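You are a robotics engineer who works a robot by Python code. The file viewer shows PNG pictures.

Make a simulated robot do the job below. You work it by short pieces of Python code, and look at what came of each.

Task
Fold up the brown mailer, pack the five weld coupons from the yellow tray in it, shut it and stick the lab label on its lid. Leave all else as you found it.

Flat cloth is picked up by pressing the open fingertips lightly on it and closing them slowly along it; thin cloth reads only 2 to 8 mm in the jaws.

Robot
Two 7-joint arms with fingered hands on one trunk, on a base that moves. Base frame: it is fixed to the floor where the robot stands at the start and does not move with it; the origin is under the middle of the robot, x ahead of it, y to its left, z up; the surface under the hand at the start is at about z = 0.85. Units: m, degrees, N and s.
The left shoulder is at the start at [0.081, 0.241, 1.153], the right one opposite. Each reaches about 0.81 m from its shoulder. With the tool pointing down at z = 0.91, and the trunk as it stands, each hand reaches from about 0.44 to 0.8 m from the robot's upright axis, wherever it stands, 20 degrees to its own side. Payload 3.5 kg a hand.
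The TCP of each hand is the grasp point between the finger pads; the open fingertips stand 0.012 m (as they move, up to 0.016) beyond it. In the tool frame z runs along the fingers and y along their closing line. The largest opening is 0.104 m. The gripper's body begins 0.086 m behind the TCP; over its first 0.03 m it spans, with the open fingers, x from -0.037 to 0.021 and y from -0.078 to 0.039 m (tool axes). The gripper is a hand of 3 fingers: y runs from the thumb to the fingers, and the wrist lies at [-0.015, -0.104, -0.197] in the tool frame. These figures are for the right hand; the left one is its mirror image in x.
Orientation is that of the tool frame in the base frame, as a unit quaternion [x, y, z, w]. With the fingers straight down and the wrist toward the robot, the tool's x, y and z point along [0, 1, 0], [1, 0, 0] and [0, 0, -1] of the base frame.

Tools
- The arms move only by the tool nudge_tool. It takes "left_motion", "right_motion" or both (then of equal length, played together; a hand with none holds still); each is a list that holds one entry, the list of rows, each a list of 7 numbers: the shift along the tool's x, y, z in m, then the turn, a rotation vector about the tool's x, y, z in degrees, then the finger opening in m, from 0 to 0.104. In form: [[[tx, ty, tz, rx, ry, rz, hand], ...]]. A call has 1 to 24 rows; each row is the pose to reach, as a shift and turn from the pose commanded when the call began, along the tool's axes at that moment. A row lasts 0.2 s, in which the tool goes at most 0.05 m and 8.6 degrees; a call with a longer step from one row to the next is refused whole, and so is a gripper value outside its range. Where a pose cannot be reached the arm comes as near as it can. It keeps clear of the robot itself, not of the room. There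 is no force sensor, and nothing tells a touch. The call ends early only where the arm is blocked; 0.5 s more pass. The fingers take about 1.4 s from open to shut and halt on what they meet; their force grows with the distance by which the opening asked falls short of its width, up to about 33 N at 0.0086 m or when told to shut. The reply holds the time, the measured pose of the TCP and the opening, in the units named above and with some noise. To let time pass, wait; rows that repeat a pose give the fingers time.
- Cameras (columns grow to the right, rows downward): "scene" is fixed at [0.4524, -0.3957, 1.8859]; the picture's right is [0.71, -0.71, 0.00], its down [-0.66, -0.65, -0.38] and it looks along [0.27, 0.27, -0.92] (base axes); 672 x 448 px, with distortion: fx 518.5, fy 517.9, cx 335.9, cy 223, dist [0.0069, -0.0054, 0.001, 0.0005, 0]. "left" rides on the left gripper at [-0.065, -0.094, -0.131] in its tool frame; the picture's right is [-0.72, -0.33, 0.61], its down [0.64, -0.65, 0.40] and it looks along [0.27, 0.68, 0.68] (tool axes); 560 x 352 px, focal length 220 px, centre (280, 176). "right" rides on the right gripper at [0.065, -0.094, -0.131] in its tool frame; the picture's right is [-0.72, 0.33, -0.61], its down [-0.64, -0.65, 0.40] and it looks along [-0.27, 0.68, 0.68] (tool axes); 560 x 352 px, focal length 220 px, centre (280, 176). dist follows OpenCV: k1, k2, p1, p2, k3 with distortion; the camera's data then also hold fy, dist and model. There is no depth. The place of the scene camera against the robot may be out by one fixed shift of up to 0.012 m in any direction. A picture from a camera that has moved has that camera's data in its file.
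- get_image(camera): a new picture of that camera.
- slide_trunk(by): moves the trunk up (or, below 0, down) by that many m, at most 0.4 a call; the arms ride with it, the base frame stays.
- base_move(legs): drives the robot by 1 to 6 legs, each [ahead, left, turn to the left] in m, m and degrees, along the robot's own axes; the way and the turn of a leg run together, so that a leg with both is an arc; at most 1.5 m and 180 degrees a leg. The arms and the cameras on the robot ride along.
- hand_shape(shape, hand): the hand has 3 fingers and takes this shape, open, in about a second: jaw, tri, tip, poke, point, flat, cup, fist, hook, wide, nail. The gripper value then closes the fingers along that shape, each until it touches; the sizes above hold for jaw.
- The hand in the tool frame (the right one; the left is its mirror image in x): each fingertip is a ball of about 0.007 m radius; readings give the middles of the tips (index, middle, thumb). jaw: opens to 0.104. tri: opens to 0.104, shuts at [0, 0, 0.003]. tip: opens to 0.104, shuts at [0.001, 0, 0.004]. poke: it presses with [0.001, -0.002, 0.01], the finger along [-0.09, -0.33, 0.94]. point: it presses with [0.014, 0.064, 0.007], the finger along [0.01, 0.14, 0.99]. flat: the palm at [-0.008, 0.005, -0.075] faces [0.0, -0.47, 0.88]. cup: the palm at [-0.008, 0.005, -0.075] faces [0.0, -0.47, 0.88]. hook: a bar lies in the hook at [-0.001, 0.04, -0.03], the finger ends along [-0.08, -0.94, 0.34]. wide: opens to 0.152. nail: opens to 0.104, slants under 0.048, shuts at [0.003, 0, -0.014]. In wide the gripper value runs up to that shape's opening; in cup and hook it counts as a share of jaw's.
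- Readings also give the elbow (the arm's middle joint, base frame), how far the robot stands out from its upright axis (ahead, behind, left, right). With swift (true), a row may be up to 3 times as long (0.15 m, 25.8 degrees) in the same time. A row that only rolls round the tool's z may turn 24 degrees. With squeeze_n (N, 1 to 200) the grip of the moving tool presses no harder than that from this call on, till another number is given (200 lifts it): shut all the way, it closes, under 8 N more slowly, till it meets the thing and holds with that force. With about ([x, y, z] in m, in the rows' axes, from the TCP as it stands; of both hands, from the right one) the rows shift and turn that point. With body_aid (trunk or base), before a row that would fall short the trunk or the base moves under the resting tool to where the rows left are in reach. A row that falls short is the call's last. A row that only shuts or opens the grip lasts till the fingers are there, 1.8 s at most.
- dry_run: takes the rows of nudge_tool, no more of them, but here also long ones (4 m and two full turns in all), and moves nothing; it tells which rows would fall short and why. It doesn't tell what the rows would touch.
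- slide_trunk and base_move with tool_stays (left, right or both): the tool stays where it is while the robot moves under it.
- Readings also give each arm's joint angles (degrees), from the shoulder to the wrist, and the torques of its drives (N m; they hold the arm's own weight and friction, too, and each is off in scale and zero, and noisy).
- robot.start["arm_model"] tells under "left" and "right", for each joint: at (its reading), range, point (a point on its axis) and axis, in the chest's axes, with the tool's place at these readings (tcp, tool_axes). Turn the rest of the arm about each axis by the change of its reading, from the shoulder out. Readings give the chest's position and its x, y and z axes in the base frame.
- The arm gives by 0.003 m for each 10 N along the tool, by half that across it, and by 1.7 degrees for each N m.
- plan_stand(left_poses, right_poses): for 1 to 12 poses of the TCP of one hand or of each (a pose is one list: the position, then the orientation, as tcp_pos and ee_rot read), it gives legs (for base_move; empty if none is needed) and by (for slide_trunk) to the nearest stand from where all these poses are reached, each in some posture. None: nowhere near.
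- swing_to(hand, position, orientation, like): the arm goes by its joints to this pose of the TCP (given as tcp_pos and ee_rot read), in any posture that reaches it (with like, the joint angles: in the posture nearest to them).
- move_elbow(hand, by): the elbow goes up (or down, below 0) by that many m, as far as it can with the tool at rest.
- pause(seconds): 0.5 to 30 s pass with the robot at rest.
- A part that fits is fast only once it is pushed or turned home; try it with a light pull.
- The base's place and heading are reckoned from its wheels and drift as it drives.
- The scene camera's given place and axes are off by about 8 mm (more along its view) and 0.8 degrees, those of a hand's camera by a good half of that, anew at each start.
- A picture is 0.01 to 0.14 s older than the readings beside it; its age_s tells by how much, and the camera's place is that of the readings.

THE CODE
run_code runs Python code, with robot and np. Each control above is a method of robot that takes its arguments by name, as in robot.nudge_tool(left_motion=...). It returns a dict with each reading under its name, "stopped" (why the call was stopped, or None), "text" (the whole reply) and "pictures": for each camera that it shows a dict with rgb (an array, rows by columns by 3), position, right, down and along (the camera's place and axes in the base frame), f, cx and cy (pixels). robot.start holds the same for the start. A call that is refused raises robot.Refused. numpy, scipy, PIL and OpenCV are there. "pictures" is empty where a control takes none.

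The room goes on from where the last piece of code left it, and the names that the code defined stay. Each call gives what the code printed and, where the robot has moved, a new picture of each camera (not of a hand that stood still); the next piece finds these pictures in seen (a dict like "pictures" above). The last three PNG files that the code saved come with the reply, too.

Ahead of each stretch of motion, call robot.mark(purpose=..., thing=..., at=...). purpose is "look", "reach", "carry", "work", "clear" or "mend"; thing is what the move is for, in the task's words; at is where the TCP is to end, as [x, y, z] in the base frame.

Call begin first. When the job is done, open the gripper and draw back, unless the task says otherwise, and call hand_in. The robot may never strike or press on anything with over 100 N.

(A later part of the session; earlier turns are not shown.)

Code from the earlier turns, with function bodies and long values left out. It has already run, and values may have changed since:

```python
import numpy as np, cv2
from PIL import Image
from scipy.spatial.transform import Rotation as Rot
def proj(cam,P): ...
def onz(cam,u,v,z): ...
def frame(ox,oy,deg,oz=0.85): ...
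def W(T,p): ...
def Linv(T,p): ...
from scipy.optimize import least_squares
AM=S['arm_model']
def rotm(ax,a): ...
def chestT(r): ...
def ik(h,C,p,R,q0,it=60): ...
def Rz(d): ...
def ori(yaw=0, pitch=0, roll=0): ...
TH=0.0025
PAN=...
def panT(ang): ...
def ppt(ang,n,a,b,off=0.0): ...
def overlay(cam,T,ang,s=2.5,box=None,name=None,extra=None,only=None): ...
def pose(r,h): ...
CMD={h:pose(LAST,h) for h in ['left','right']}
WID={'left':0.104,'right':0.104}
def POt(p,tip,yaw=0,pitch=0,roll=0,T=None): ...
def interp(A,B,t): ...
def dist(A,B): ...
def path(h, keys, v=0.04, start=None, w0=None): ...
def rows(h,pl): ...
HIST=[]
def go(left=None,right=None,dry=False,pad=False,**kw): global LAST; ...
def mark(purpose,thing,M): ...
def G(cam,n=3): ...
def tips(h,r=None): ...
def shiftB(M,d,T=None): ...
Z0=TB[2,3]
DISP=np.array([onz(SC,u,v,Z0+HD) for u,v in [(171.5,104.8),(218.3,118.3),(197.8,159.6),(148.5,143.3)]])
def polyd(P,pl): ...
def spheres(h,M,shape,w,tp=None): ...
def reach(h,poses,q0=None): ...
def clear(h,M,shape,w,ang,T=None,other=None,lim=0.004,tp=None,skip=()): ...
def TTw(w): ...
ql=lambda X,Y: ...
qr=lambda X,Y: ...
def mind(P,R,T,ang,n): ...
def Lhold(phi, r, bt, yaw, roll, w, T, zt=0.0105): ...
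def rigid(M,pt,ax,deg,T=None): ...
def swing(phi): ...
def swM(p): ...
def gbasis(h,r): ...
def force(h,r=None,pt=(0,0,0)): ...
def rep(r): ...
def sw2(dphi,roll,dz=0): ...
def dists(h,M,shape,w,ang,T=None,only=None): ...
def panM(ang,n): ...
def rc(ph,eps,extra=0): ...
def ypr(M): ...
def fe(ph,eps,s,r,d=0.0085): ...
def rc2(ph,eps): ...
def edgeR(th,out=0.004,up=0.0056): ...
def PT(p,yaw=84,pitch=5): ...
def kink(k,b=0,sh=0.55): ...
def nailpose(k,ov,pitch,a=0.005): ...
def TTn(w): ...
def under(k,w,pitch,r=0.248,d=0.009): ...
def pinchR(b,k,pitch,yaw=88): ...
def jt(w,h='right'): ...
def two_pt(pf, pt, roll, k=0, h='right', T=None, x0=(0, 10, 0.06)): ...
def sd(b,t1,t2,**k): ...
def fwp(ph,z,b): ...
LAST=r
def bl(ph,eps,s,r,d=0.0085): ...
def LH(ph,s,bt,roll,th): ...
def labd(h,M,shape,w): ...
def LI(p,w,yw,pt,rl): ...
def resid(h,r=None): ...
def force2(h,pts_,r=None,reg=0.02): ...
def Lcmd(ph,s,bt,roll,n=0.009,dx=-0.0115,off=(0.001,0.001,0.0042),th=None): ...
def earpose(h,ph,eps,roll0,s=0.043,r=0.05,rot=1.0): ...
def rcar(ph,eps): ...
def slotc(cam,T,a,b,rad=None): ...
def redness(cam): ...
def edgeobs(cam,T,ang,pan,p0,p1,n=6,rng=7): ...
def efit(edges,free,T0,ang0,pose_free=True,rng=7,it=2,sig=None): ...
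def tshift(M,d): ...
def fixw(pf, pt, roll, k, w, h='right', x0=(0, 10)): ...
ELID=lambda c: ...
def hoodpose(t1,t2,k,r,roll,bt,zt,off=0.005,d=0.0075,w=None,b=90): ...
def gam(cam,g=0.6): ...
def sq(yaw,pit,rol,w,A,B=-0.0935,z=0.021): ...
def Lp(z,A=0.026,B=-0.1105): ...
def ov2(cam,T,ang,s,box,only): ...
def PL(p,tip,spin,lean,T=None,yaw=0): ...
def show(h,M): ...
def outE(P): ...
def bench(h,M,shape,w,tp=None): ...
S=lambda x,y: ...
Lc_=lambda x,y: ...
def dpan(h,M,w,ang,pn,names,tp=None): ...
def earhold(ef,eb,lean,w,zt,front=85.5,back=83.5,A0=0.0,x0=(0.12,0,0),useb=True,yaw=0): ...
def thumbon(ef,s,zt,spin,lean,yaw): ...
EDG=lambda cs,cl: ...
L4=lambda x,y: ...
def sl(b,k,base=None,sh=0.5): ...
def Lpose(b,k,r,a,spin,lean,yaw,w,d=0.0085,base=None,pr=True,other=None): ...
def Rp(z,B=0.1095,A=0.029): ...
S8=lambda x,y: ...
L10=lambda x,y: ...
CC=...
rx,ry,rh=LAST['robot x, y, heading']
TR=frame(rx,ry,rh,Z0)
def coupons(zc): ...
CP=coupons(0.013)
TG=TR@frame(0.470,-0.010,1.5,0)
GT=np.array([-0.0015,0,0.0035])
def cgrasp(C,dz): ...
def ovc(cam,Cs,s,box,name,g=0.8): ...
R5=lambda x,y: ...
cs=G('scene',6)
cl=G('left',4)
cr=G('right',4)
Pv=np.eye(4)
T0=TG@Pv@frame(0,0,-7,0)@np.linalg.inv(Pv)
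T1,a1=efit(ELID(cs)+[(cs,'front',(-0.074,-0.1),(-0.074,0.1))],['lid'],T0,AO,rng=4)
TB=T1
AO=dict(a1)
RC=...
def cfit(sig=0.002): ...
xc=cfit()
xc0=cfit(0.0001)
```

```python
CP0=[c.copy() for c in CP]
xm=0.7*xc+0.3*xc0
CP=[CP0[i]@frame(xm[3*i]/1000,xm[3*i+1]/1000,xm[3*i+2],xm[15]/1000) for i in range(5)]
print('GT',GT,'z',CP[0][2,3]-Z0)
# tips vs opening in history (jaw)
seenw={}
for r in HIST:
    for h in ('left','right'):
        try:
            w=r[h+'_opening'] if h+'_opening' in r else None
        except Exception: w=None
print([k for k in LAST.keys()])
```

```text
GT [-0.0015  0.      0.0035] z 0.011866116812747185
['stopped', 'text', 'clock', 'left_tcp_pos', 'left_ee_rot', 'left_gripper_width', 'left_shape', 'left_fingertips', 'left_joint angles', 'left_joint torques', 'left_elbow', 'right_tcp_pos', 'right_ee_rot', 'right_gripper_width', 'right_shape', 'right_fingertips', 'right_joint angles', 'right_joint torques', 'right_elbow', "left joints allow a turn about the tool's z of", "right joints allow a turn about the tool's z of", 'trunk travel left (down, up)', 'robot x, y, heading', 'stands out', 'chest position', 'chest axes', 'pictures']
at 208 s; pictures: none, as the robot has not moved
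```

```python
sw={}
for r in HIST:
    for h in ('left','right'):
        if r[h+'_shape']=='jaw':
            sw.setdefault(round(r[h+'_gripper_width'],2),[]).append((h,round(r[h+'_gripper_width'],4),np.round(r[h+'_fingertips'],4).tolist()))
for k in sorted(sw):
    if k>=0.04: print(sw[k][0]); 
print(LAST['right_fingertips'],LAST['right_gripper_width'],LAST["right joints allow a turn about the tool's z of"])
def cg(C,dz,dy=0): return POt((0,dy,0.0018+dz),GT,90,0,0,T=C)
def cpl(A,B,yaw,dz=0): return POt((A,B,0.0115+dz),GT,yaw,0,0)
for yaw,pl in [(0,[(0.005,b) for b in (0.072,0.036,0,-0.036,-0.072)]),(90,[(0.024,0.04),(-0.01,0.04),(-0.044,0.04),(0.02,-0.04),(-0.02,-0.04)])]:
    for i,(A,B) in enumerate(pl):
        M=cpl(A,B,yaw); ps=path('right',[(cg(CP[i],0),0.08),(cg(CP[i],0.1),0.08),(cpl(A,B,yaw,0.1),0.08),(M,0.08)])
        print(yaw,A,B,clear('right',M,'jaw',0.08,AO,lim=0.012,skip=('table','base')),reach('right',[p[0] for p in ps]))
for i in range(5): print(clear('right',cg(CP[i],0),'jaw',0.08,AO,lim=0.012,skip=('TRAY',)))
```

```text
('right', 0.0404, [[0.0061, 0.0276, 0.0038], [-0.0111, 0.0263, 0.0044], [-0.0003, -0.0284, 0.0029]])
('right', 0.0525, [[0.006, 0.0332, 0.0044], [-0.011, 0.0339, 0.0037], [-0.0002, -0.034, 0.0029]])
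('left', 0.061, [[-0.0061, 0.0398, 0.004], [0.0112, 0.0393, 0.0037], [0.0001, -0.0401, 0.0036]])
('left', 0.0698, [[-0.0065, 0.0417, 0.0044], [0.0112, 0.0423, 0.0034], [-0.0009, -0.0432, 0.0032]])
('right', 0.0805, [[0.0058, 0.0459, 0.0036], [-0.0106, 0.0469, 0.0037], [0.0007, -0.0468, 0.0034]])
('left', 0.0907, [[-0.0044, 0.045, 0.006], [0.0105, 0.0482, 0.0039], [-0.0058, -0.0488, 0.005]])
[[0.0063, 0.0213, 0.0038], [-0.012, 0.0215, 0.0041], [-0.0003, -0.0225, 0.0033]] 0.0287 [60.0, -40.0]
0 0.005 0.072 index2|back:9 middle2|back:9 index1|back:10 middle1|back:10 [39, 39, 37, 34, 31, 41, 50, 39, 21, 0, 7, 4, 0, 'X17', 'X34', 'X50', 'X64', 'X77', 'X73', 'X69', 'X65']
0 0.005 0.036 index2|back:9 middle2|back:9 index1|back:10 middle1|back:10 [46, 53, 49, 45, 41, 51, 37, 17, 4, 5, 2, 'X6', 'X26', 'X43', 'X60', 'X74', 'X70', 'X66', 'X62']
0 0.005 0 index2|back:9 middle2|back:9 index1|back:10 middle1|back:10 [41, 44, 46, 42, 38, 34, 43, 39, 33, 23, 4, 5, 3, 1, 'X7', 'X25', 'X41', 'X57', 'X71', 'X67', 'X63', 'X59']
0 0.005 -0.036 index2|back:9 middle2|back:9 index1|back:10 middle1|back:10 [43, 47, 52, 48, 41, 38, 36, 34, 28, 23, 14, 4, 2, 1, 0, 'X18', 'X35', 'X52', 'X66', 'X62', 'X58', 'X55']
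0 0.005 -0.072 index2|back:9 middle2|back:9 index1|back:10 middle1|back:10 [43, 47, 52, 45, 38, 32, 29, 26, 25, 20, 15, 6, 'X16', 0, 'X3', 'X8', 'X27', 'X45', 'X61', 'X57', 'X54', 'X50']
90 0.024 0.04 index2|inL:6 middle2|inL:6 index1|inL:7 middle1|inL:7 wrist|lid:8 wrist|tuck:9 index3|inL:9 middle3|inL:9 index2|beL:10 middle2|beL:10 index1|beL:11 middle1|beL:11 [39, 39, 37, 34, 31, 36, 40, 44, 47, 51, 45, 39, 34, 29, 26, 23, 23, 26, 28, 29]
90 -0.01 0.04 index2|inL:6 middle2|inL:6 index1|inL:7 middle1|inL:7 index3|inL:9 middle3|inL:9 index2|feL:10 middle2|feL:10 middle2|beL:11 index1|feL:11 middle1|feL:11 middle1|beL:12 [46, 53, 49, 45, 41, 45, 48, 46, 42, 38, 33, 27, 22, 18, 15, 15, 21, 16, 14, 13]
90 -0.044 0.04 index2|inL:6 middle2|inL:6 index1|inL:7 middle1|inL:7 thumb3|front:8 index3|inL:9 middle3|inL:9 index3|front:10 index2|feL:10 middle2|feL:10 index1|feL:11 middle1|feL:11 index2|front:12 [41, 44, 46, 42, 38, 34, 39, 41, 37, 34, 31, 30, 24, 17, 10, 3, 15, 9, 6, 5]
90 0.02 -0.04 thumb2|inR:8 thumb1|inR:10 thumb3|inR:10 thumb3|stR:11 thumb2|beR:11 [43, 47, 52, 48, 41, 38, 36, 34, 31, 29, 29, 29, 30, 26, 23, 22, 21, 23, 25, 28]
90 -0.02 -0.04 thumb2|inR:8 thumb1|inR:10 thumb3|inR:10 thumb3|stR:11 thumb2|feR:11 [43, 47, 52, 45, 38, 32, 29, 26, 25, 22, 20, 19, 19, 20, 18, 14, 12, 10, 13, 17, 22]
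index1|table:6 middle1|table:6 thumb1|table:7
index1|table:6 middle1|table:6 thumb1|table:7
index1|table:6 middle1|table:6 thumb1|table:7
index1|table:6 middle1|table:6 thumb1|table:7
index1|table:6 middle1|table:6 thumb1|table:7
at 208 s; pictures: none, as the robot has not moved
```

```python
from scipy.interpolate import CubicSpline
from scipy.spatial.transform import RotationSpline, Slerp
def smooth(h,keys,v=0.042,va=8.0,start=None,w0=None,ease=(0.5,0.35)):
    # keys: (pose,width); quadratic-corner-rounded path through start and end, sampled by arc length
    A=CMD[h] if start is None else start; w=WID[h] if w0 is None else w0
    K=[(A,w)]+[(k[0],k[1]) for k in keys]
    K=[(m,(K[i][1] if K[i][1] is not None else w)) for i,(m,_) in enumerate(K)]
    D=[]
    def mix(a,b,t): return (interp(a[0],b[0],t),a[1]+(b[1]-a[1])*t)
    pts=[K[0]]+[mix(K[i],K[i+1],0.5) for i in range(1,len(K)-2)]+[K[-1]]
    if len(K)==2: D=[mix(K[0],K[1],t) for t in np.linspace(0,1,60)]
    else:
        for i in range(1,len(K)-1):
            for t in np.linspace(0,1,50,endpoint=False): D.append(mix(mix(pts[i-1],K[i],t),mix(K[i],pts[i],t),t))
        D.append(K[-1])
    ds=np.array([max(dist(a[0],b[0])[0]/v,dist(a[0],b[0])[1]/va) for a,b in zip(D[:-1],D[1:])]); s=np.r_[0,np.cumsum(ds)]
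    sp=np.minimum(1,np.minimum(ease[0]+0.5*s,ease[1]+0.5*(s[-1]-s))); tt=np.r_[0,np.cumsum(ds/(0.5*(sp[1:]+sp[:-1])))]
    n=max(1,int(np.ceil(tt[-1]))); out=[]
    for t in np.linspace(0,tt[-1],n+1)[1:]:
        j=min(np.searchsorted(tt,t,side='right')-1,len(D)-2); out.append(mix(D[j],D[j+1],min(1,(t-tt[j])/max(tt[j+1]-tt[j],1e-9))))
    return out
def chk(h,P,ang=None,lim=0.004,skip=(),shape='jaw',other=None):
    rr=reach(h,[p[0] for p in P])
    for i,((M,w),m) in enumerate(zip(P,rr)):
        print(i,np.round(Linv(TB,M[:3,3]),3),round(w,3),m,clear(h,M,shape,w,AO if ang is None else ang,lim=lim,skip=skip,other=other))
print('L now',np.round(Linv(TB,CMD['left'][:3,3]),4),np.round(Linv(TB,pose(LAST,'left')[:3,3]),4),np.round(TB[:3,:3].T@pose(LAST,'left')[:3,:3],2).tolist(),tips('left'),force('left'),LAST['left_gripper_width'])
pf=ppt(AO,'duL',0.147+0.095,0.105+0.046,0); print(pf)
GL=np.array([0.0015,0,0.0035])
ML0=PL(pf,GL,0,45,yaw=10); MLp=tshift(ML0,(0,0,-0.07))
print(show('left',ML0),show('left',MLp))
M0=pose(LAST,'left')
PLo=[(CMD['left'],0.028)]+smooth('left',[(shiftB(M0,(0,0,0.10)),0.028),(interp(shiftB(M0,(0,0.06,0.13)),MLp,0.3),0.03),(MLp,0.034)],w0=0.028)
chk('left',PLo)
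```

```text
L now [-0.0417  0.1125  0.026 ] [-0.0413  0.113   0.0233] [[0.99, 0.14, -0.0], [0.14, -0.99, -0.0], [-0.0, 0.0, -1.0]] [[-0.04724325  0.10530903  0.01889223]
 [-0.02854824  0.10513209  0.01838676]
 [-0.04171656  0.1225151   0.01975653]] [-0.  -0.   0.1] 0.0037
[0.09206167 0.151      0.16827569]
([91, 54, -93, 105, 64, -30, 84], 'err', 0, 0, 'mg', 39, 'wrist', [-0.037, 0.282, 0.301], 'elb', [-0.251, 0.458, 0.337]) ([134, 48, -147, 104, -4, 3, 172], 'err', 7, 3, 'mg', 0, 'wrist', [-0.045, 0.331, 0.35], 'elb', [-0.264, 0.444, 0.468])
0 [-0.042  0.113  0.026] 0.028 30 
1 [-0.041  0.113  0.052] 0.028 28 
2 [-0.039  0.118  0.09 ] 0.028 24 
3 [-0.032  0.13   0.127] 0.028 21 
4 [-0.023  0.147  0.148] 0.029 19 
5 [-0.013  0.16   0.159] 0.029 18 
6 [-0.004  0.168  0.167] 0.03 18 
7 [0.006 0.174 0.174] 0.03 19 
8 [0.015 0.179 0.181] 0.031 18 
9 [0.025 0.183 0.187] 0.031 16 
10 [0.034 0.187 0.193] 0.032 9 
11 [0.044 0.19  0.199] 0.032 3 
12 [0.053 0.193 0.204] 0.033 0 
13 [0.063 0.196 0.21 ] 0.033 0 
14 [0.072 0.198 0.215] 0.033 X3 
15 [0.079 0.2   0.219] 0.034 X5 
16 [0.083 0.201 0.221] 0.034 X7
at 208 s; pictures: none, as the robot has not moved
```

```python
print(AM['left']['range'],np.round(LAST['left_joint angles']),np.round(LAST['right_joint angles']))
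def qs(h,P,q0=None):
    q=LAST[h+'_joint angles'] if q0 is None else q0; C=chestT(LAST); o=[]
    for M in P:
        M=M[0] if isinstance(M,tuple) else M
        q,ep,er,mg,pts=ik(h,C,M[:3,3],M[:3,:3],q,30); o.append(q); print(np.round(q).astype(int),round(ep*1000),round(er,1),'mg',round(mg),'wr',np.round(Linv(TB,W(M,[0.015 if h=='left' else -0.015,-0.104,-0.197])),3),'el',np.round(Linv(TB,pts[3]),3))
    return o
_=qs('left',PLo)
for lean in (45,55,65):
    for yaw in (0,15):
        M=PL(pf,GL,0,lean,yaw=yaw); print(lean,yaw,show('left',M)); print('   ',show('left',shiftB(M,(0,0.05,0))))
```

```text
[[-66.0, 170.0], [-23.0, 147.0], [-147.0, 147.0], [2.0, 144.0], [-164.0, 164.0], [-115.0, 115.0], [-172.0, 172.0]] [ 61.  42. -68. 102. -94.  61. 142.] [ 100.   58. -118.   56.  -35.   74.   78.]
[ 61  42 -68 103 -94  62 142] 0 0.0 mg 30 wr [-0.041  0.218  0.223] el [-0.242  0.413  0.226]
[ 64  43 -67 105 -93  63 144] 0 0.0 mg 28 wr [-0.041  0.219  0.248] el [-0.239  0.417  0.237]
[ 69  45 -68 107 -88  65 148] 0 0.0 mg 24 wr [-0.039  0.226  0.285] el [-0.235  0.425  0.259]
[ 76  48 -71 107 -82  63 151] 0 0.0 mg 21 wr [-0.036  0.245  0.318] el [-0.237  0.438  0.29 ]
[ 84  53 -78 106 -74  58 153] 0 0.0 mg 19 wr [-0.033  0.272  0.333] el [-0.246  0.453  0.32 ]
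[ 94  55 -90 104 -66  50 154] 0 0.0 mg 18 wr [-0.032  0.292  0.337] el [-0.254  0.461  0.349]
[ 105   56 -104  103  -57   43  154] 0 0.0 mg 18 wr [-0.031  0.307  0.339] el [-0.259  0.464  0.379]
[ 114   56 -116  103  -48   37  153] 0 0.0 mg 19 wr [-0.031  0.319  0.34 ] el [-0.263  0.463  0.402]
[ 120   55 -124  102  -41   31  154] 0 0.0 mg 18 wr [-0.032  0.327  0.34 ] el [-0.265  0.462  0.419]
[ 125   54 -131  102  -33   27  155] 0 0.0 mg 16 wr [-0.034  0.334  0.341] el [-0.267  0.459  0.434]
[ 129   52 -138  102  -24   22  154] 0 0.0 mg 9 wr [-0.036  0.338  0.341] el [-0.268  0.454  0.448]
[ 133   50 -144  103  -14   18  153] 0 0.0 mg 3 wr [-0.038  0.341  0.342] el [-0.267  0.449  0.462]
[ 135   49 -147  103   -8   14  155] 0 0.0 mg 0 wr [-0.041  0.341  0.343] el [-0.267  0.445  0.471]
[ 136   49 -147  104  -14   11  167] 0 0.0 mg 0 wr [-0.043  0.34   0.344] el [-0.269  0.446  0.471]
[ 135   49 -147  104  -12    8  172] 3 1.3 mg 0 wr [-0.044  0.337  0.347] el [-0.267  0.445  0.47 ]
[ 134   49 -147  103   -7    5  172] 5 2.5 mg 0 wr [-0.045  0.333  0.349] el [-0.265  0.444  0.469]
[ 134   48 -147  104   -4    3  172] 7 3.2 mg 0 wr [-0.045  0.331  0.35 ] el [-0.264  0.444  0.468]
45 0 ([126, 39, -145, 98, 31, 7, 134], 'err', 0, 0, 'mg', 2, 'wrist', [-0.012, 0.302, 0.301], 'elb', [-0.218, 0.412, 0.455])
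    ([125, 45, -145, 94, 13, 14, 148], 'err', 0, 0, 'mg', 2, 'wrist', [-0.012, 0.352, 0.301], 'elb', [-0.238, 0.433, 0.446])
45 15 ([87, 55, -89, 109, 53, -35, 96], 'err', 0, 0, 'mg', 35, 'wrist', [-0.048, 0.27, 0.301], 'elb', [-0.253, 0.459, 0.327])
    ([90, 60, -92, 106, 65, -29, 83], 'err', 0, 0, 'mg', 38, 'wrist', [-0.048, 0.32, 0.301], 'elb', [-0.278, 0.475, 0.337])
55 0 ([115, 46, -134, 95, 26, 12, 137], 'err', 0, 0, 'mg', 13, 'wrist', [-0.012, 0.323, 0.272], 'elb', [-0.228, 0.436, 0.41])
    ([115, 51, -134, 90, 12, 20, 147], 'err', 0, 0, 'mg', 13, 'wrist', [-0.012, 0.373, 0.272], 'elb', [-0.247, 0.453, 0.402])
55 15 ([82, 57, -88, 108, 50, -24, 100], 'err', 0, 0, 'mg', 36, 'wrist', [-0.053, 0.29, 0.272], 'elb', [-0.268, 0.466, 0.312])
    ([92, 62, -100, 104, 68, -14, 85], 'err', 0, 0, 'mg', 40, 'wrist', [-0.053, 0.34, 0.272], 'elb', [-0.286, 0.48, 0.34])
65 0 ([103, 50, -122, 91, 26, 18, 135], 'err', 0, 0, 'mg', 25, 'wrist', [-0.012, 0.338, 0.241], 'elb', [-0.236, 0.448, 0.368])
    ([103, 54, -122, 86, 16, 26, 143], 'err', 0, 0, 'mg', 25, 'wrist', [-0.012, 0.388, 0.241], 'elb', [-0.253, 0.461, 0.365])
65 15 ([73, 58, -82, 106, 46, -13, 104], 'err', 0, 0, 'mg', 38, 'wrist', [-0.057, 0.305, 0.241], 'elb', [-0.28, 0.468, 0.288])
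    ([94, 62, -108, 102, 50, 1, 108], 'err', 0, 0, 'mg', 39, 'wrist', [-0.057, 0.355, 0.241], 'elb', [-0.287, 0.48, 0.341])
at 208 s; pictures: none, as the robot has not moved
```

```python
from scipy.optimize import minimize
_SP={}
def sph(h,w):
    k=(h,round(w,4))
    if k not in _SP:
        P,R,N=spheres(h,np.eye(4),'jaw',w); keep=np.arange(len(P))%2==0; keep[-1]=True
        keep|=(N=='wrist'); _SP[k]=(P[keep],R[keep],N[keep])
    return _SP[k]
CPN=['lid','tuck','duL','duR','outL','outR','stL','stR','front','back']
def pdist(h,M,w,Ts,T=None,skip=()):
    P,R,N=sph(h,w); P=Linv(TB if T is None else T,W(M,P)); o={}
    for n in CPN:
        if n in skip: continue
        Q=Linv(Ts[n],P); o[n]=np.hypot(polyd(Q[:,:2],PAN[n][3]),Q[:,2]-TH/2)-TH/2-R
    o['table']=P[:,2]-R
    return o,P,R,N
def angs(psi,th,phi=58,back=88): return dict(AO,back=back,lid=th+90-back,duL=psi,duR=psi,tuck=phi)
print(ppt(angs(90,0),'duL',0.242,0.151),ppt(angs(90,45),'duL',0.242,0.151),ppt(angs(90,45),'tuck',0.359,0))
ST=[(0,-4),(30,0),(62,2),(95,5),(93,25),(90,42)]
def c2opt(h,sgn,d,p,R0s,it=60):
    s=1 if h=='left' else -1; fl='duL' if s>0 else 'duR'; g=GL if s>0 else GT
    AS=[angs(*t) for t in ST]; TS=[panT(a) for a in AS]
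    PP=[ppt(a,fl,0.147+d,s*(0.105+p)) for a in AS]; NN=[-T[fl][:3,2] for T in TS]  # outer normal
    sh=Linv(TB,W(TR,[0.081,s*0.241,1.153-Z0]))
    def Ms(x):
        o=[]
        for i in range(len(ST)):
            R=Rot.from_rotvec(x[3*i:3*i+3]).as_matrix()@R0s[i]; M=np.eye(4); M[:3,:3]=R; M[:3,3]=PP[i]-R@g; o.append(TB@M)
        return o
    def f(x):
        o=[]; MM=Ms(x)
        for i,M in enumerate(MM):
            R=TB[:3,:3].T@M[:3,:3]; o+=list((R[:,1]*sgn-NN[i])*3)
            for (Mx,w) in [(M,0.004)]+([(tshift(M,(0,0,-0.015)),0.016)] if i==len(ST)-1 else []):
                dd,P,Rr,N=pdist(h,Mx,w,TS[i]); tip=np.char.endswith(N,'1')
                for n,v in dd.items():
                    vv=v[~tip]+0.005 if n==fl else v
                    o.append(max(0,0.007-vv.min())*400)
                big=np.isin(N,['wrist','flange','camera','palm','thumb3']); o.append(max(0,0.015-(s*P[big,1]-Rr[big]).min())*300)
                wr=P[N=='wrist'][0]; o.append(max(0,0.26-np.linalg.norm(wr-sh))*200)
            if i: o+=list(Rot.from_matrix(M[:3,:3]@MM[i-1][:3,:3].T).as_rotvec()*2)
        return np.r_[o,x*0.3]
    so=least_squares(f,np.zeros(3*len(ST)),max_nfev=it,diff_step=None); MM=Ms(so.x)
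    for i,M in enumerate(MM):
        R=TB[:3,:3].T@M[:3,:3]; print(ST[i],'skew',round(np.degrees(np.arccos(R[:,1]@NN[i]*sgn))),'z',np.round(R[:,2],2),'y',np.round(R[:,1],2),clear(h,M,'jaw',0.004,AS[i],lim=0.006,skip=(fl,)))
    print('cost',so.cost); return MM
import time
t=time.time()
RA=[(TB[:3,:3].T@PL(pf,GL,0,45,yaw=y)[:3,:3]) for y in (10,28,45,57,57,57)]
MA=c2opt('left',1,0.09,0.05,RA,25); _=qs('left',MA,[87,55,-89,109,53,-35,96]); print(time.time()-t)
RB=[(TB[:3,:3].T@PL(pf,GL,180,l,yaw=y)[:3,:3]) for y,l in ((25,45),(40,50),(60,55),(80,60),(80,65),(80,70))]
MB=c2opt('left',-1,0.09,0.05,RB,25); _=qs('left',MB); print(time.time()-t)
```

```text
[0.03054766 0.105      0.16920553] [-0.02315439  0.105       0.10885376] [-0.09153288  0.          0.16073224]
(0, -4) skew 10 z [ 0.09 -0.7  -0.71] y [ 0.99  0.16 -0.03] 
(30, 0) skew 0 z [ 0.35 -0.62 -0.71] y [ 0.87  0.49 -0.01] 
(62, 2) skew 8 z [ 0.57 -0.43 -0.7 ] y [ 0.59  0.81 -0.  ] 
(95, 5) skew 24 z [ 0.84 -0.3  -0.45] y [ 0.32  0.95 -0.04] 
(93, 25) skew 20 z [ 0.75 -0.29 -0.59] y [ 0.3   0.95 -0.1 ] 
(90, 42) skew 18 z [ 0.93 -0.28 -0.25] y [0.3  0.95 0.03] 
cost 5.602121209420716
[ 86  56 -87 106  68 -33  79] 0 0.0 mg 38 wr [-0.04   0.288  0.3  ] el [-0.258  0.462  0.325]
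[ 72  55 -74 126  31 -60 119] 0 0.0 mg 18 wr [-0.113  0.228  0.297] el [-0.27   0.46   0.284]
[  58   36  -64  133   10 -100  132] 0 0.0 mg 11 wr [-0.155  0.136  0.294] el [-0.233  0.39   0.207]
[ 19   5 -44 129 -43 -92 118] 0 0.0 mg 15 wr [-0.189  0.065  0.242] el [-0.339  0.225  0.069]
[ 10  -6 -37 132 -46 -93 103] 0 0.0 mg 12 wr [-0.196  0.064  0.252] el [-0.378  0.164  0.064]
[ -7   2 -39 125 -69 -59 136] 0 0.0 mg 19 wr [-0.241  0.064  0.141] el [-0.472  0.2    0.061]
5.237243175506592
(0, -4) skew 10 z [ 0.13 -0.85 -0.52] y [-0.98 -0.18  0.05] 
(30, 0) skew 3 z [ 0.46 -0.73 -0.5 ] y [-0.84 -0.54  0.  ] 
(62, 2) skew 2 z [ 0.78 -0.44 -0.44] y [-0.5  -0.87 -0.01] 
(95, 5) skew 11 z [ 0.93 -0.11 -0.35] y [-0.11 -0.99  0.04] 
(93, 25) skew 12 z [ 0.98 -0.17 -0.13] y [-0.16 -0.98  0.09] 
(90, 42) skew 8 z [ 0.99 -0.12 -0.01] y [-0.12 -0.99  0.07] 
cost 1.9697569632700562
[  94   13 -124   16   -1  115   -7] 13 2.7 mg 0 wr [0.161 0.336 0.274] el [-0.132  0.285  0.325]
[  95   44 -104   73  -17   71   11] 0 0.0 mg 43 wr [0.05  0.345 0.275] el [-0.209  0.424  0.345]
[  91   61 -101  111  -29   24   29] 0 0.0 mg 33 wr [-0.071  0.304  0.264] el [-0.28   0.476  0.336]
[  89   57 -109  130  -19  -24   21] 0 0.0 mg 14 wr [-0.151  0.227  0.239] el [-0.266  0.467  0.326]
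[ 53  60 -84 127 -65 -19  39] 0 0.0 mg 17 wr [-0.185  0.239  0.164] el [-0.324  0.47   0.24 ]
[ 39  58 -79 123 -86 -25  45] 0 0.0 mg 21 wr [-0.207  0.233  0.116] el [-0.346  0.46   0.206]
13.996960878372192
at 208 s; pictures: none, as the robot has not moved
```

```python
def c1pose(phi,ph,lam=50,yaw=0,s=0.052,Bp=0.02,ang=None,dz=0):
    a=dict(AO if ang is None else ang,tuck=phi); p=ppt(a,'tuck',0.291+s,Bp)+[0,0,dz]
    R=Rz(yaw)@rotm([0,-1,0],np.radians(ph))@rotm([1,0,0],np.radians(-lam))@ori(180)
    M=np.eye(4); M[:3,:3]=R; M[:3,3]=p-R@GL; return TB@M,a
for lam,y0,p0 in [(50,0,20),(50,15,12),(55,20,10),(60,20,10)]:
    print('---',lam,y0,p0)
    S=[c1pose(phi,ph,lam,yw) for phi,ph,yw in [(0,p0,y0),(30,p0+22,y0*.6),(60,58,y0*.3),(90,86,0),(120,114,0)]]
    pre=tshift(S[0][0],(0,0,-0.035))
    P=smooth('left',[(shiftB(M0,(0,0,0.11)),0.028),(interp(shiftB(M0,(-0.02,0.0,0.26)),pre,0.5),0.03),(pre,0.03)],w0=0.028)
    for M,a in S: print(a['tuck'],'skew',round(np.degrees(np.arccos(abs((TB@panT(a)['tuck'])[:3,2]@M[:3,1])))),clear('left',M,'jaw',0.004,a,lim=0.008))
    _=qs('left',[p[0] for p in P[::4]]+[pre]+[s[0] for s in S])
    r=robot.dry_run(left_motion=rows('left',P[1::2]+[(pre,0.03)]+[(s[0],0.03) for s in S])); print(r['text'])
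```

```text
--- 50 0 20
0 skew 26 index1|tuck:-3 thumb2|tuck:-1 thumb1|tuck:-1 middle1|tuck:3 index2|tuck:4
30 skew 18 index1|tuck:-1 thumb1|tuck:-0 thumb2|tuck:1 middle1|tuck:3 index2|tuck:4
60 skew 4 thumb1|tuck:0 index1|tuck:1 middle1|tuck:2 index2|tuck:4 thumb2|tuck:5 middle2|tuck:5
90 skew 2 thumb1|tuck:0 index1|tuck:1 middle1|tuck:1 index2|tuck:4 middle2|tuck:5 thumb2|tuck:5
120 skew 0 thumb1|tuck:0 index1|tuck:1 middle1|tuck:1 index2|tuck:4 middle2|tuck:4 thumb2|tuck:5
[ 64  43 -68 105 -92  63 144] 0 0.0 mg 28 wr [-0.041  0.218  0.249] el [-0.238  0.417  0.238]
[ 82  41 -66 103 -73  72 126] 0 0.0 mg 41 wr [-0.017  0.22   0.381] el [-0.205  0.414  0.309]
[ 91  35 -67  89 -59  80  91] 0 0.0 mg 35 wr [0.026 0.219 0.433] el [-0.178  0.388  0.343]
[ 99  25 -75  68 -48  90  51] 0 0.0 mg 25 wr [0.082 0.211 0.451] el [-0.153  0.345  0.378]
[107   9 -89  35 -39 104   9] 0 0.0 mg 11 wr [0.138 0.194 0.456] el [-0.129  0.261  0.411]
[108   5 -97  26 -33 107   1] 0 0.0 mg 8 wr [0.146 0.192 0.456] el [-0.127  0.238  0.415]
[105  -5 -97  11 -35 110  -4] 1 0.1 mg 5 wr [0.153 0.165 0.435] el [-0.124  0.187  0.399]
[109  25 -95  76 -47  72   7] 0 0.0 mg 43 wr [0.061 0.165 0.438] el [-0.156  0.34   0.419]
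[107  35 -93  99 -66  55  14] 0 0.0 mg 45 wr [-0.007  0.165  0.41 ] el [-0.18   0.385  0.402]
[  98   43  -95  120 -115   39   35] 0 0.0 mg 24 wr [-0.086  0.165  0.336] el [-0.203  0.418  0.359]
[  39   33  -48  122 -152   45    2] 0 0.0 mg 12 wr [-0.12   0.165  0.234] el [-0.284  0.373  0.146]
every row is in reach
left fingertips at the last pose, as now bent (base frame): [[0.63, -0.002, 1.042], [0.625, -0.017, 1.033], [0.621, -0.011, 1.055]]
--- 50 15 12
0 skew 24 thumb2|tuck:-4 thumb1|tuck:-2 index1|tuck:-0 middle1|tuck:1 index2|tuck:8
30 skew 13 thumb1|tuck:-0 index1|tuck:0 thumb2|tuck:1 middle1|tuck:1 index2|tuck:6 middle2|tuck:7
60 skew 5 thumb1|tuck:0 index1|tuck:1 middle1|tuck:1 thumb2|tuck:4 index2|tuck:5 middle2|tuck:5
90 skew 2 thumb1|tuck:0 index1|tuck:1 middle1|tuck:1 index2|tuck:4 middle2|tuck:5 thumb2|tuck:5
120 skew 0 thumb1|tuck:0 index1|tuck:1 middle1|tuck:1 index2|tuck:4 middle2|tuck:4 thumb2|tuck:5
[ 64  43 -68 105 -92  63 144] 0 0.0 mg 28 wr [-0.041  0.218  0.249] el [-0.238  0.417  0.238]
[ 83  41 -66 103 -73  71 128] 0 0.0 mg 41 wr [-0.02   0.219  0.387] el [-0.205  0.415  0.312]
[ 91  34 -65  88 -60  78  93] 0 0.0 mg 37 wr [0.025 0.219 0.439] el [-0.177  0.386  0.343]
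[ 97  24 -71  66 -50  88  52] 0 0.0 mg 27 wr [0.087 0.212 0.45 ] el [-0.149  0.339  0.371]
[103  15 -82  47 -41  96  26] 0 0.0 mg 19 wr [0.124 0.204 0.448] el [-0.135  0.294  0.396]
[103  10 -88  40 -37  94  22] 0 0.0 mg 21 wr [0.136 0.179 0.426] el [-0.128  0.266  0.393]
[106  25 -89  75 -50  74  21] 0 0.0 mg 41 wr [0.062 0.164 0.438] el [-0.153  0.34   0.403]
[104  35 -90 102 -73  56  24] 0 0.0 mg 42 wr [-0.019  0.16   0.41 ] el [-0.18   0.388  0.392]
[  95   43  -92  120 -115   41   33] 0 0.0 mg 24 wr [-0.086  0.165  0.336] el [-0.204  0.419  0.349]
[  39   33  -48  122 -152   45    2] 0 0.0 mg 12 wr [-0.12   0.165  0.234] el [-0.284  0.373  0.146]
every row is in reach
left fingertips at the last pose, as now bent (base frame): [[0.63, -0.002, 1.042], [0.625, -0.017, 1.033], [0.621, -0.011, 1.055]]
--- 55 20 10
0 skew 26 thumb2|tuck:-5 thumb1|tuck:-3 index1|tuck:-0 middle1|tuck:0 thumb3|tuck:4
30 skew 13 thumb1|tuck:-0 thumb2|tuck:0 index1|tuck:1 middle1|tuck:1 index2|tuck:7 middle2|tuck:7
60 skew 5 thumb1|tuck:0 index1|tuck:1 middle1|tuck:1 thumb2|tuck:4 index2|tuck:5 middle2|tuck:5
90 skew 2 thumb1|tuck:0 index1|tuck:1 middle1|tuck:1 index2|tuck:4 middle2|tuck:5 thumb2|tuck:5
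120 skew 0 thumb1|tuck:0 index1|tuck:1 middle1|tuck:1 index2|tuck:4 middle2|tuck:4 thumb2|tuck:5
[ 64  43 -68 105 -93  63 144] 0 0.0 mg 28 wr [-0.041  0.218  0.248] el [-0.238  0.417  0.238]
[ 82  42 -65 105 -75  70 130] 0 0.0 mg 39 wr [-0.025  0.222  0.384] el [-0.209  0.418  0.308]
[ 88  36 -63  92 -62  75  95] 0 0.0 mg 40 wr [0.014 0.226 0.431] el [-0.185  0.395  0.331]
[ 92  27 -65  72 -52  84  55] 0 0.0 mg 31 wr [0.074 0.225 0.436] el [-0.158  0.355  0.348]
[ 97  20 -73  55 -44  90  31] 0 0.0 mg 25 wr [0.112 0.22  0.431] el [-0.141  0.321  0.369]
[ 98  15 -80  49 -41  88  26] 0 0.0 mg 27 wr [0.125 0.195 0.411] el [-0.133  0.295  0.371]
[101  26 -82  75 -51  75  21] 0 0.0 mg 40 wr [0.065 0.178 0.427] el [-0.154  0.346  0.381]
[ 99  36 -84 101 -72  58  18] 0 0.0 mg 43 wr [-0.012  0.17   0.403] el [-0.181  0.391  0.371]
[  91   44  -88  117 -106   40   19] 0 0.0 mg 27 wr [-0.073  0.176  0.335] el [-0.208  0.422  0.337]
[  48   39  -57  120 -145   39    3] 0 0.0 mg 19 wr [-0.108  0.176  0.24 ] el [-0.266  0.4    0.183]
every row is in reach
left fingertips at the last pose, as now bent (base frame): [[0.631, -0.002, 1.042], [0.624, -0.017, 1.033], [0.621, -0.011, 1.055]]
--- 60 20 10
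0 skew 26 thumb2|tuck:-5 thumb1|tuck:-3 thumb3|tuck:-1 index1|tuck:-1 middle1|tuck:1
30 skew 13 thumb1|tuck:-0 thumb2|tuck:0 index1|tuck:1 middle1|tuck:1 index2|tuck:7 thumb3|tuck:7 middle2|tuck:7
60 skew 5 thumb1|tuck:0 index1|tuck:1 middle1|tuck:1 thumb2|tuck:4 index2|tuck:5 middle2|tuck:5
90 skew 2 thumb1|tuck:0 index1|tuck:1 middle1|tuck:1 index2|tuck:4 middle2|tuck:5 thumb2|tuck:5
120 skew 0 thumb1|tuck:0 index1|tuck:1 middle1|tuck:1 index2|tuck:4 middle2|tuck:4 thumb2|tuck:5
[ 64  43 -68 105 -92  63 144] 0 0.0 mg 28 wr [-0.041  0.218  0.249] el [-0.238  0.417  0.238]
[ 81  43 -64 106 -75  69 129] 0 0.0 mg 38 wr [-0.028  0.225  0.383] el [-0.212  0.421  0.306]
[ 85  38 -61  94 -62  73  93] 0 0.0 mg 42 wr [0.009 0.234 0.424] el [-0.191  0.401  0.322]
[ 89  29 -62  74 -52  82  53] 0 0.0 mg 33 wr [0.071 0.236 0.422] el [-0.163  0.362  0.332]
[ 94  22 -70  57 -44  89  27] 0 0.0 mg 26 wr [0.111 0.233 0.414] el [-0.145  0.328  0.353]
[ 95  17 -76  51 -41  87  23] 0 0.0 mg 28 wr [0.124 0.205 0.397] el [-0.135  0.303  0.357]
[ 97  27 -80  74 -50  75  15] 0 0.0 mg 40 wr [0.07  0.189 0.415] el [-0.154  0.349  0.366]
[ 96  36 -81  98 -69  59  10] 0 0.0 mg 46 wr [-0.002  0.182  0.395] el [-0.182  0.393  0.357]
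[ 89  44 -84 114 -96  41   5] 0 0.0 mg 30 wr [-0.059  0.187  0.334] el [-0.21   0.423  0.327]
[  57   43  -65  118 -137   34   -1] 0 0.0 mg 26 wr [-0.095  0.187  0.246] el [-0.253  0.416  0.216]
every row is in reach
left fingertips at the last pose, as now bent (base frame): [[0.631, -0.003, 1.042], [0.623, -0.017, 1.033], [0.621, -0.011, 1.055]]
at 208 s; pictures: scene
```

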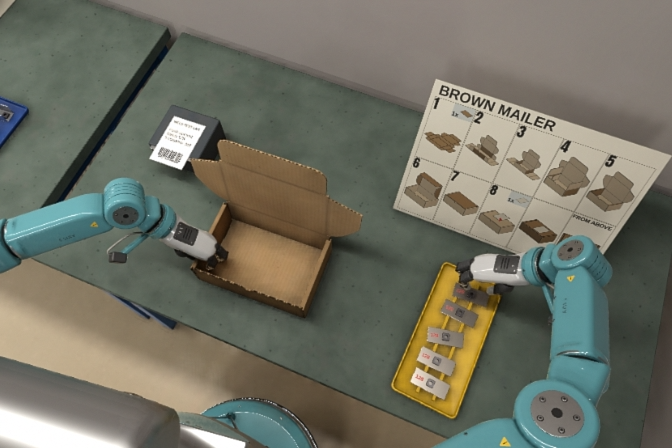

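```python
S0,_a=c1pose(0,17,50,8); preL=tshift(S0,(0,0,-0.06))
PLo=[(shiftB(CMD['left'],(0,0.0005,-0.001)),0.028)]
PLo+=smooth('left',[(shiftB(M0,(0,0,0.12)),0.028),(interp(shiftB(M0,(-0.02,0.0,0.31)),preL,0.5),0.03),(preL,0.032)],w0=0.028,start=PLo[0][0])
chk('left',PLo,lim=0.008)
wG=0.080
PRo=path('right',[(cg(CP[0],0.036,0.001),wG,0.005),(cg(CP[0],0.013,0.001),wG,0.012)])
print(len(PRo),np.round(Linv(CP[0],CMD['right'][:3,3]),4))
bad=[clear('left',M,'jaw',w,AO,lim=0.002) for M,w in PLo[1:]]
if not any(bad):
    mark('reach','first weld coupon',PRo[-1][0])
    r=go(left=PLo,right=PRo,pad=True)
    cr2=G('right',4); cs=G('scene',4)
    ovc(cr2,CP,3,(60,60,460,352),'a.png'); print(r['right_fingertips'])
```

```text
0 [-0.042  0.113  0.025] 0.028 30 middle1|inL:7
1 [-0.041  0.113  0.051] 0.028 28 middle1|inL:7
2 [-0.039  0.112  0.091] 0.028 27 
3 [-0.035  0.11   0.131] 0.028 30 
4 [-0.029  0.108  0.172] 0.028 36 
5 [-0.021  0.104  0.207] 0.029 40 
6 [-0.014  0.101  0.235] 0.029 43 
7 [-0.006  0.098  0.256] 0.029 45 
8 [0.003 0.095 0.272] 0.03 43 
9 [0.012 0.091 0.284] 0.03 40 
10 [0.022 0.088 0.293] 0.03 38 
11 [0.031 0.085 0.3  ] 0.03 35 
12 [0.041 0.081 0.304] 0.031 32 
13 [0.052 0.078 0.307] 0.031 29 
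14 [0.062 0.075 0.308] 0.031 26 
15 [0.072 0.071 0.308] 0.032 22 
16 [0.08  0.069 0.307] 0.032 19 
17 [0.085 0.068 0.307] 0.032 17 
7 [-0.0021 -0.0033  0.0611]
t 212.3 stopped None
  left box [0.0834 0.0676 0.304 ] err mm [-1.3  0.1 -2.6] deg 0.3 w 0.0328 jaw q [95.4, 12.1, -54.7, 44.5, -65.9, 109.7, 23.7]
     tips [[-0.006, 0.023, 0.0041], [0.0112, 0.0233, 0.0035], [0.0009, -0.0239, 0.0037]] tq [15.22, -0.19, 4.41, 2.48, 0.49, -0.26, 0.03] elbow [-0.131  0.28   0.371]
  right box [ 0.082  -0.4093  0.0291] err mm [ 0.2  1.7 -1.1] deg 0.2 w 0.0805 jaw q [92.4, 55.2, -117.0, 50.8, -32.4, 71.4, 72.9]
     tips [[0.0056, 0.0472, 0.0034], [-0.0114, 0.047, 0.0041], [0.0, -0.0469, 0.0032]] tq [15.46, 0.93, 4.44, -1.45, 0.24, 0.33, 0.26] elbow [-0.154 -0.477  0.333]
  TEXT: ["left joints allow a turn about the tool's z of: [340.0, -140.0]", "right joints allow a turn about the tool's z of: [50.0, -30.0]"]
  force L [ 0.5 -0.6 -0.2] R [-0.1 -0.6  0.3]
[[0.0056, 0.0472, 0.0034], [-0.0114, 0.047, 0.0041], [0.0, -0.0469, 0.0032]]
at 212 s; pictures: scene, right, left, a.png
```

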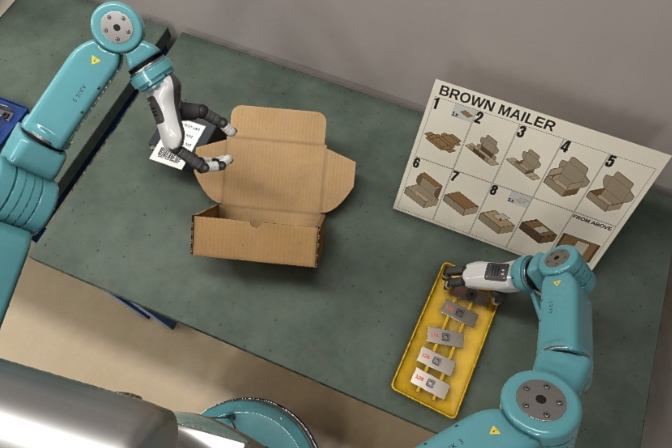

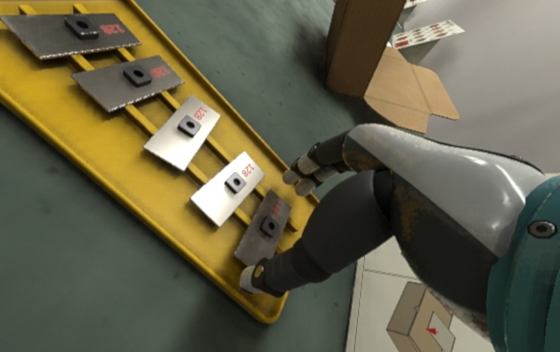

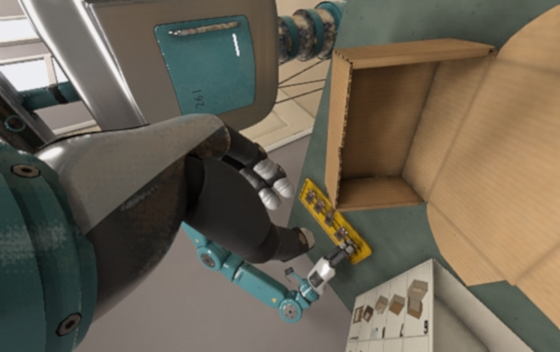

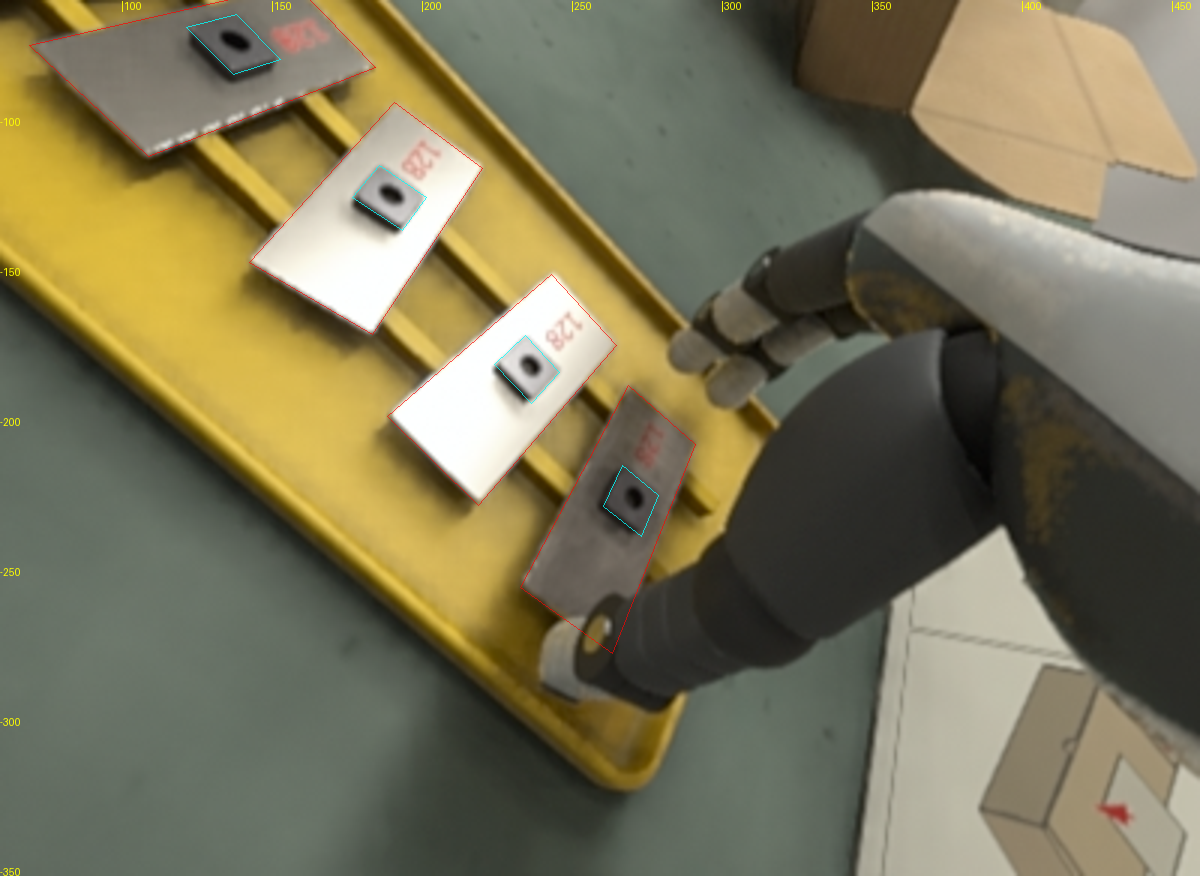

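```python
cl=G('left',4)
Image.fromarray(np.asarray(gam(cs,0.8)['rgb'])[80:300,130:390]).resize((1300,1100),Image.BICUBIC).save('a.png')
Image.fromarray(np.asarray(gam(cl,0.8)['rgb'])[0:352,280:560]).resize((840,1056),Image.BICUBIC).save('b.png')
def tipT(T,deg):
    M=np.eye(4); M[:3,:3]=rotm([0,1,0],np.radians(deg)); p=np.array([0.0755,0,0]); M[:3,3]=p-M[:3,:3]@p; return T@M
for uv in [(192,256),(317,267)]: print(np.round(Linv(TR,onz(cs,*uv,Z0+0.148)),3))
for uv in [(233,107),(325,114)]: print(np.round(Linv(TR,onz(cs,*uv,Z0+0.005)),3))
```

```text
[0.4   0.087 0.148]
[ 0.433 -0.136  0.148]
[0.816 0.173 0.005]
[ 0.85  -0.043  0.005]
at 212 s; pictures: a.png, b.png
```

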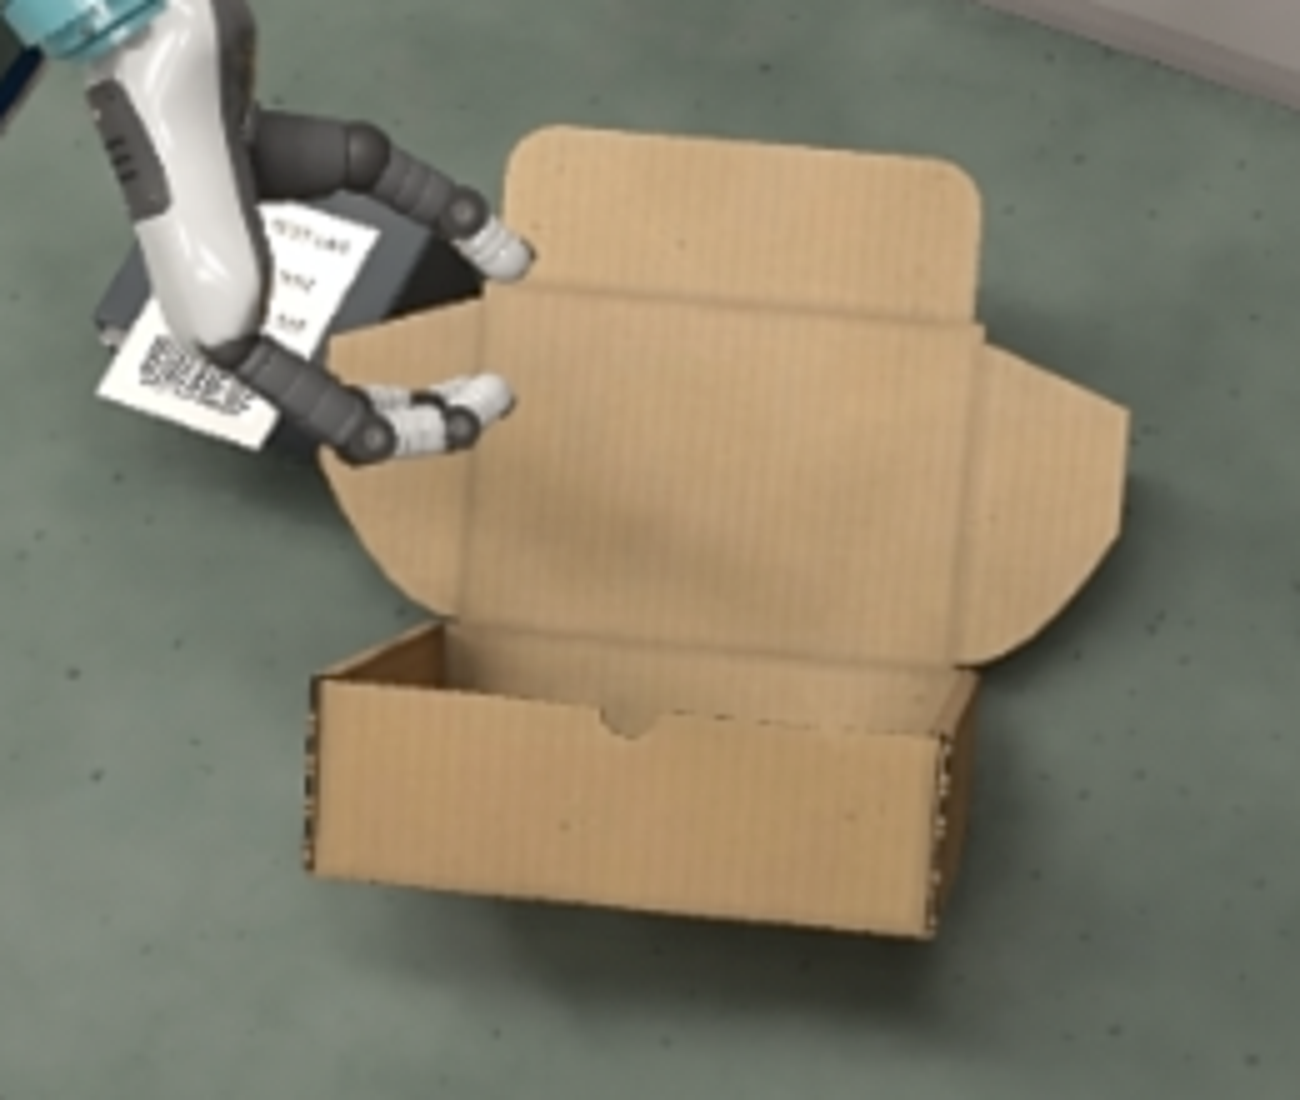

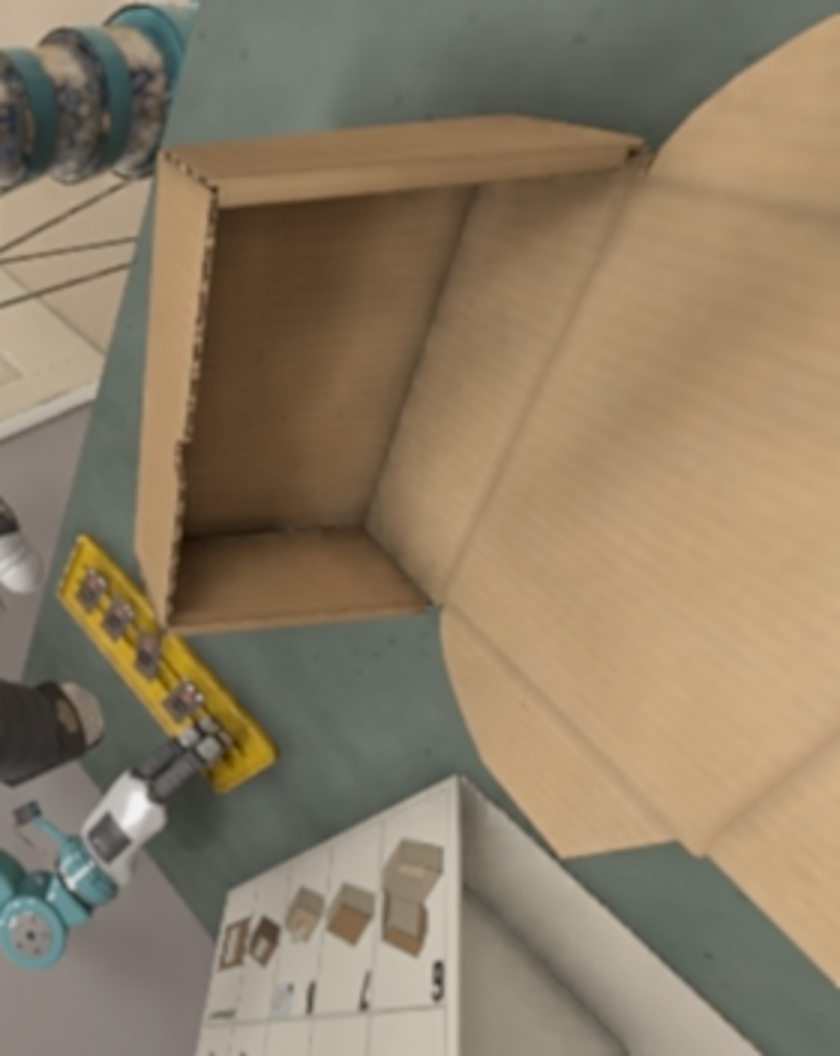

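```python
Sx=lambda x,y:(130+(x+0.5)/5-0.5,80+(y+0.5)/5-0.5)
Lx=lambda x,y:(280+(x+0.5)/3-0.5,(y+0.5)/3-0.5)
pts=[(cs,'duR',0.262,-0.169,Sx(1129,411)),(cs,'duR',0.21,-0.169,Sx(1120,530)),(cs,'duL',0.262,0.169,Sx(330,340)),(cs,'lid',0.291,-0.105,Sx(984,326)),
 (cs,'front',-0.147,0.112,Sx(320,682)),(cs,'front',-0.147,-0.112,Sx(942,738)),(cs,'front',-0.074,0.112,Sx(315,874)),(cs,'front',-0.074,-0.112,Sx(925,937)),
 (cl,'duR',0.262,-0.169,Lx(563,858)),(cl,'lid',0.291,-0.105,Lx(703,856)),(cl,'lid',0.147,-0.105,Lx(441,605)),(cl,'lid',0.147,0.105,Lx(648,176)),(cl,'front',-0.147,-0.112,Lx(170,628)),(cl,'front',-0.074,0.112,Lx(163,153))]
def tfit(pts,Tg,tip0,free,ang0):
    def mk(x):
        Tf=Tg@frame(x[0]/1000,x[1]/1000,x[2],0); T=tipT(Tf,x[3])
        return Tf,T,dict(ang0,**{n:x[4+i] for i,n in enumerate(free)})
    def f(x):
        Tf,T,a=mk(x); Ts=panT(a)
        return np.concatenate([proj(c,W(T@Ts[n],[A,B,TH/2]))-np.array(uv) for c,n,A,B,uv in pts]+[[(x[4+i]-ang0.get(n,0))*0.02 for i,n in enumerate(free)]])
    so=least_squares(f,np.r_[0,0,0,tip0,[ang0.get(n,0) for n in free]],loss='soft_l1'); print(np.round(so.x,1),np.round(so.fun[:2*len(pts)].reshape(-1,2),1).tolist())
    return mk(so.x)+(so.x[3],)
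TF,TT,AT,tipa=tfit(pts,TB,55,['back','lid','duL'],AO)
print(Linv(TR,TF[:3,3]),np.degrees(np.arctan2(TF[1,0],TF[0,0]))-rh,tipa)
overlay(gam(cs,0.8),TT,AT,4,(130,80,390,300),'a.png')
overlay(gam(cl,0.8),TT,AT,2,None,'b.png')
for p in PAN['duL'][3]: print(np.round(Linv(TR,W(TT@panT(AT)['duL'],[p[0],p[1],0])),3))
print(np.round(Linv(TR,DISP),3) if DISP.shape[1]==3 else DISP)
```

```text
[-26.6  -1.5  14.1  56.   83.   -1.3  -0. ] [[-0.3, -0.3], [-1.0, 0.7], [0.3, -1.3], [-0.4, -0.1], [0.5, -0.5], [-2.1, 0.5], [-0.3, -0.2], [-2.1, -0.4], [0.2, 0.4], [-0.0, 0.1], [0.7, -1.9], [-0.5, 1.1], [-3.0, 0.3], [-0.4, 1.6]]
[ 0.43132201 -0.01360767  0.        ] 7.707969416328552 55.994476679381584
[0.559 0.11  0.035]
[0.559 0.123 0.036]
[0.563 0.137 0.039]
[0.572 0.153 0.044]
[0.588 0.168 0.053]
[0.605 0.18  0.061]
[0.651 0.187 0.084]
[0.681 0.126 0.094]
[[0.743 0.279 0.076]
 [0.735 0.167 0.076]
 [0.626 0.175 0.076]
 [0.638 0.291 0.076]]
at 212 s; pictures: a.png, b.png
```

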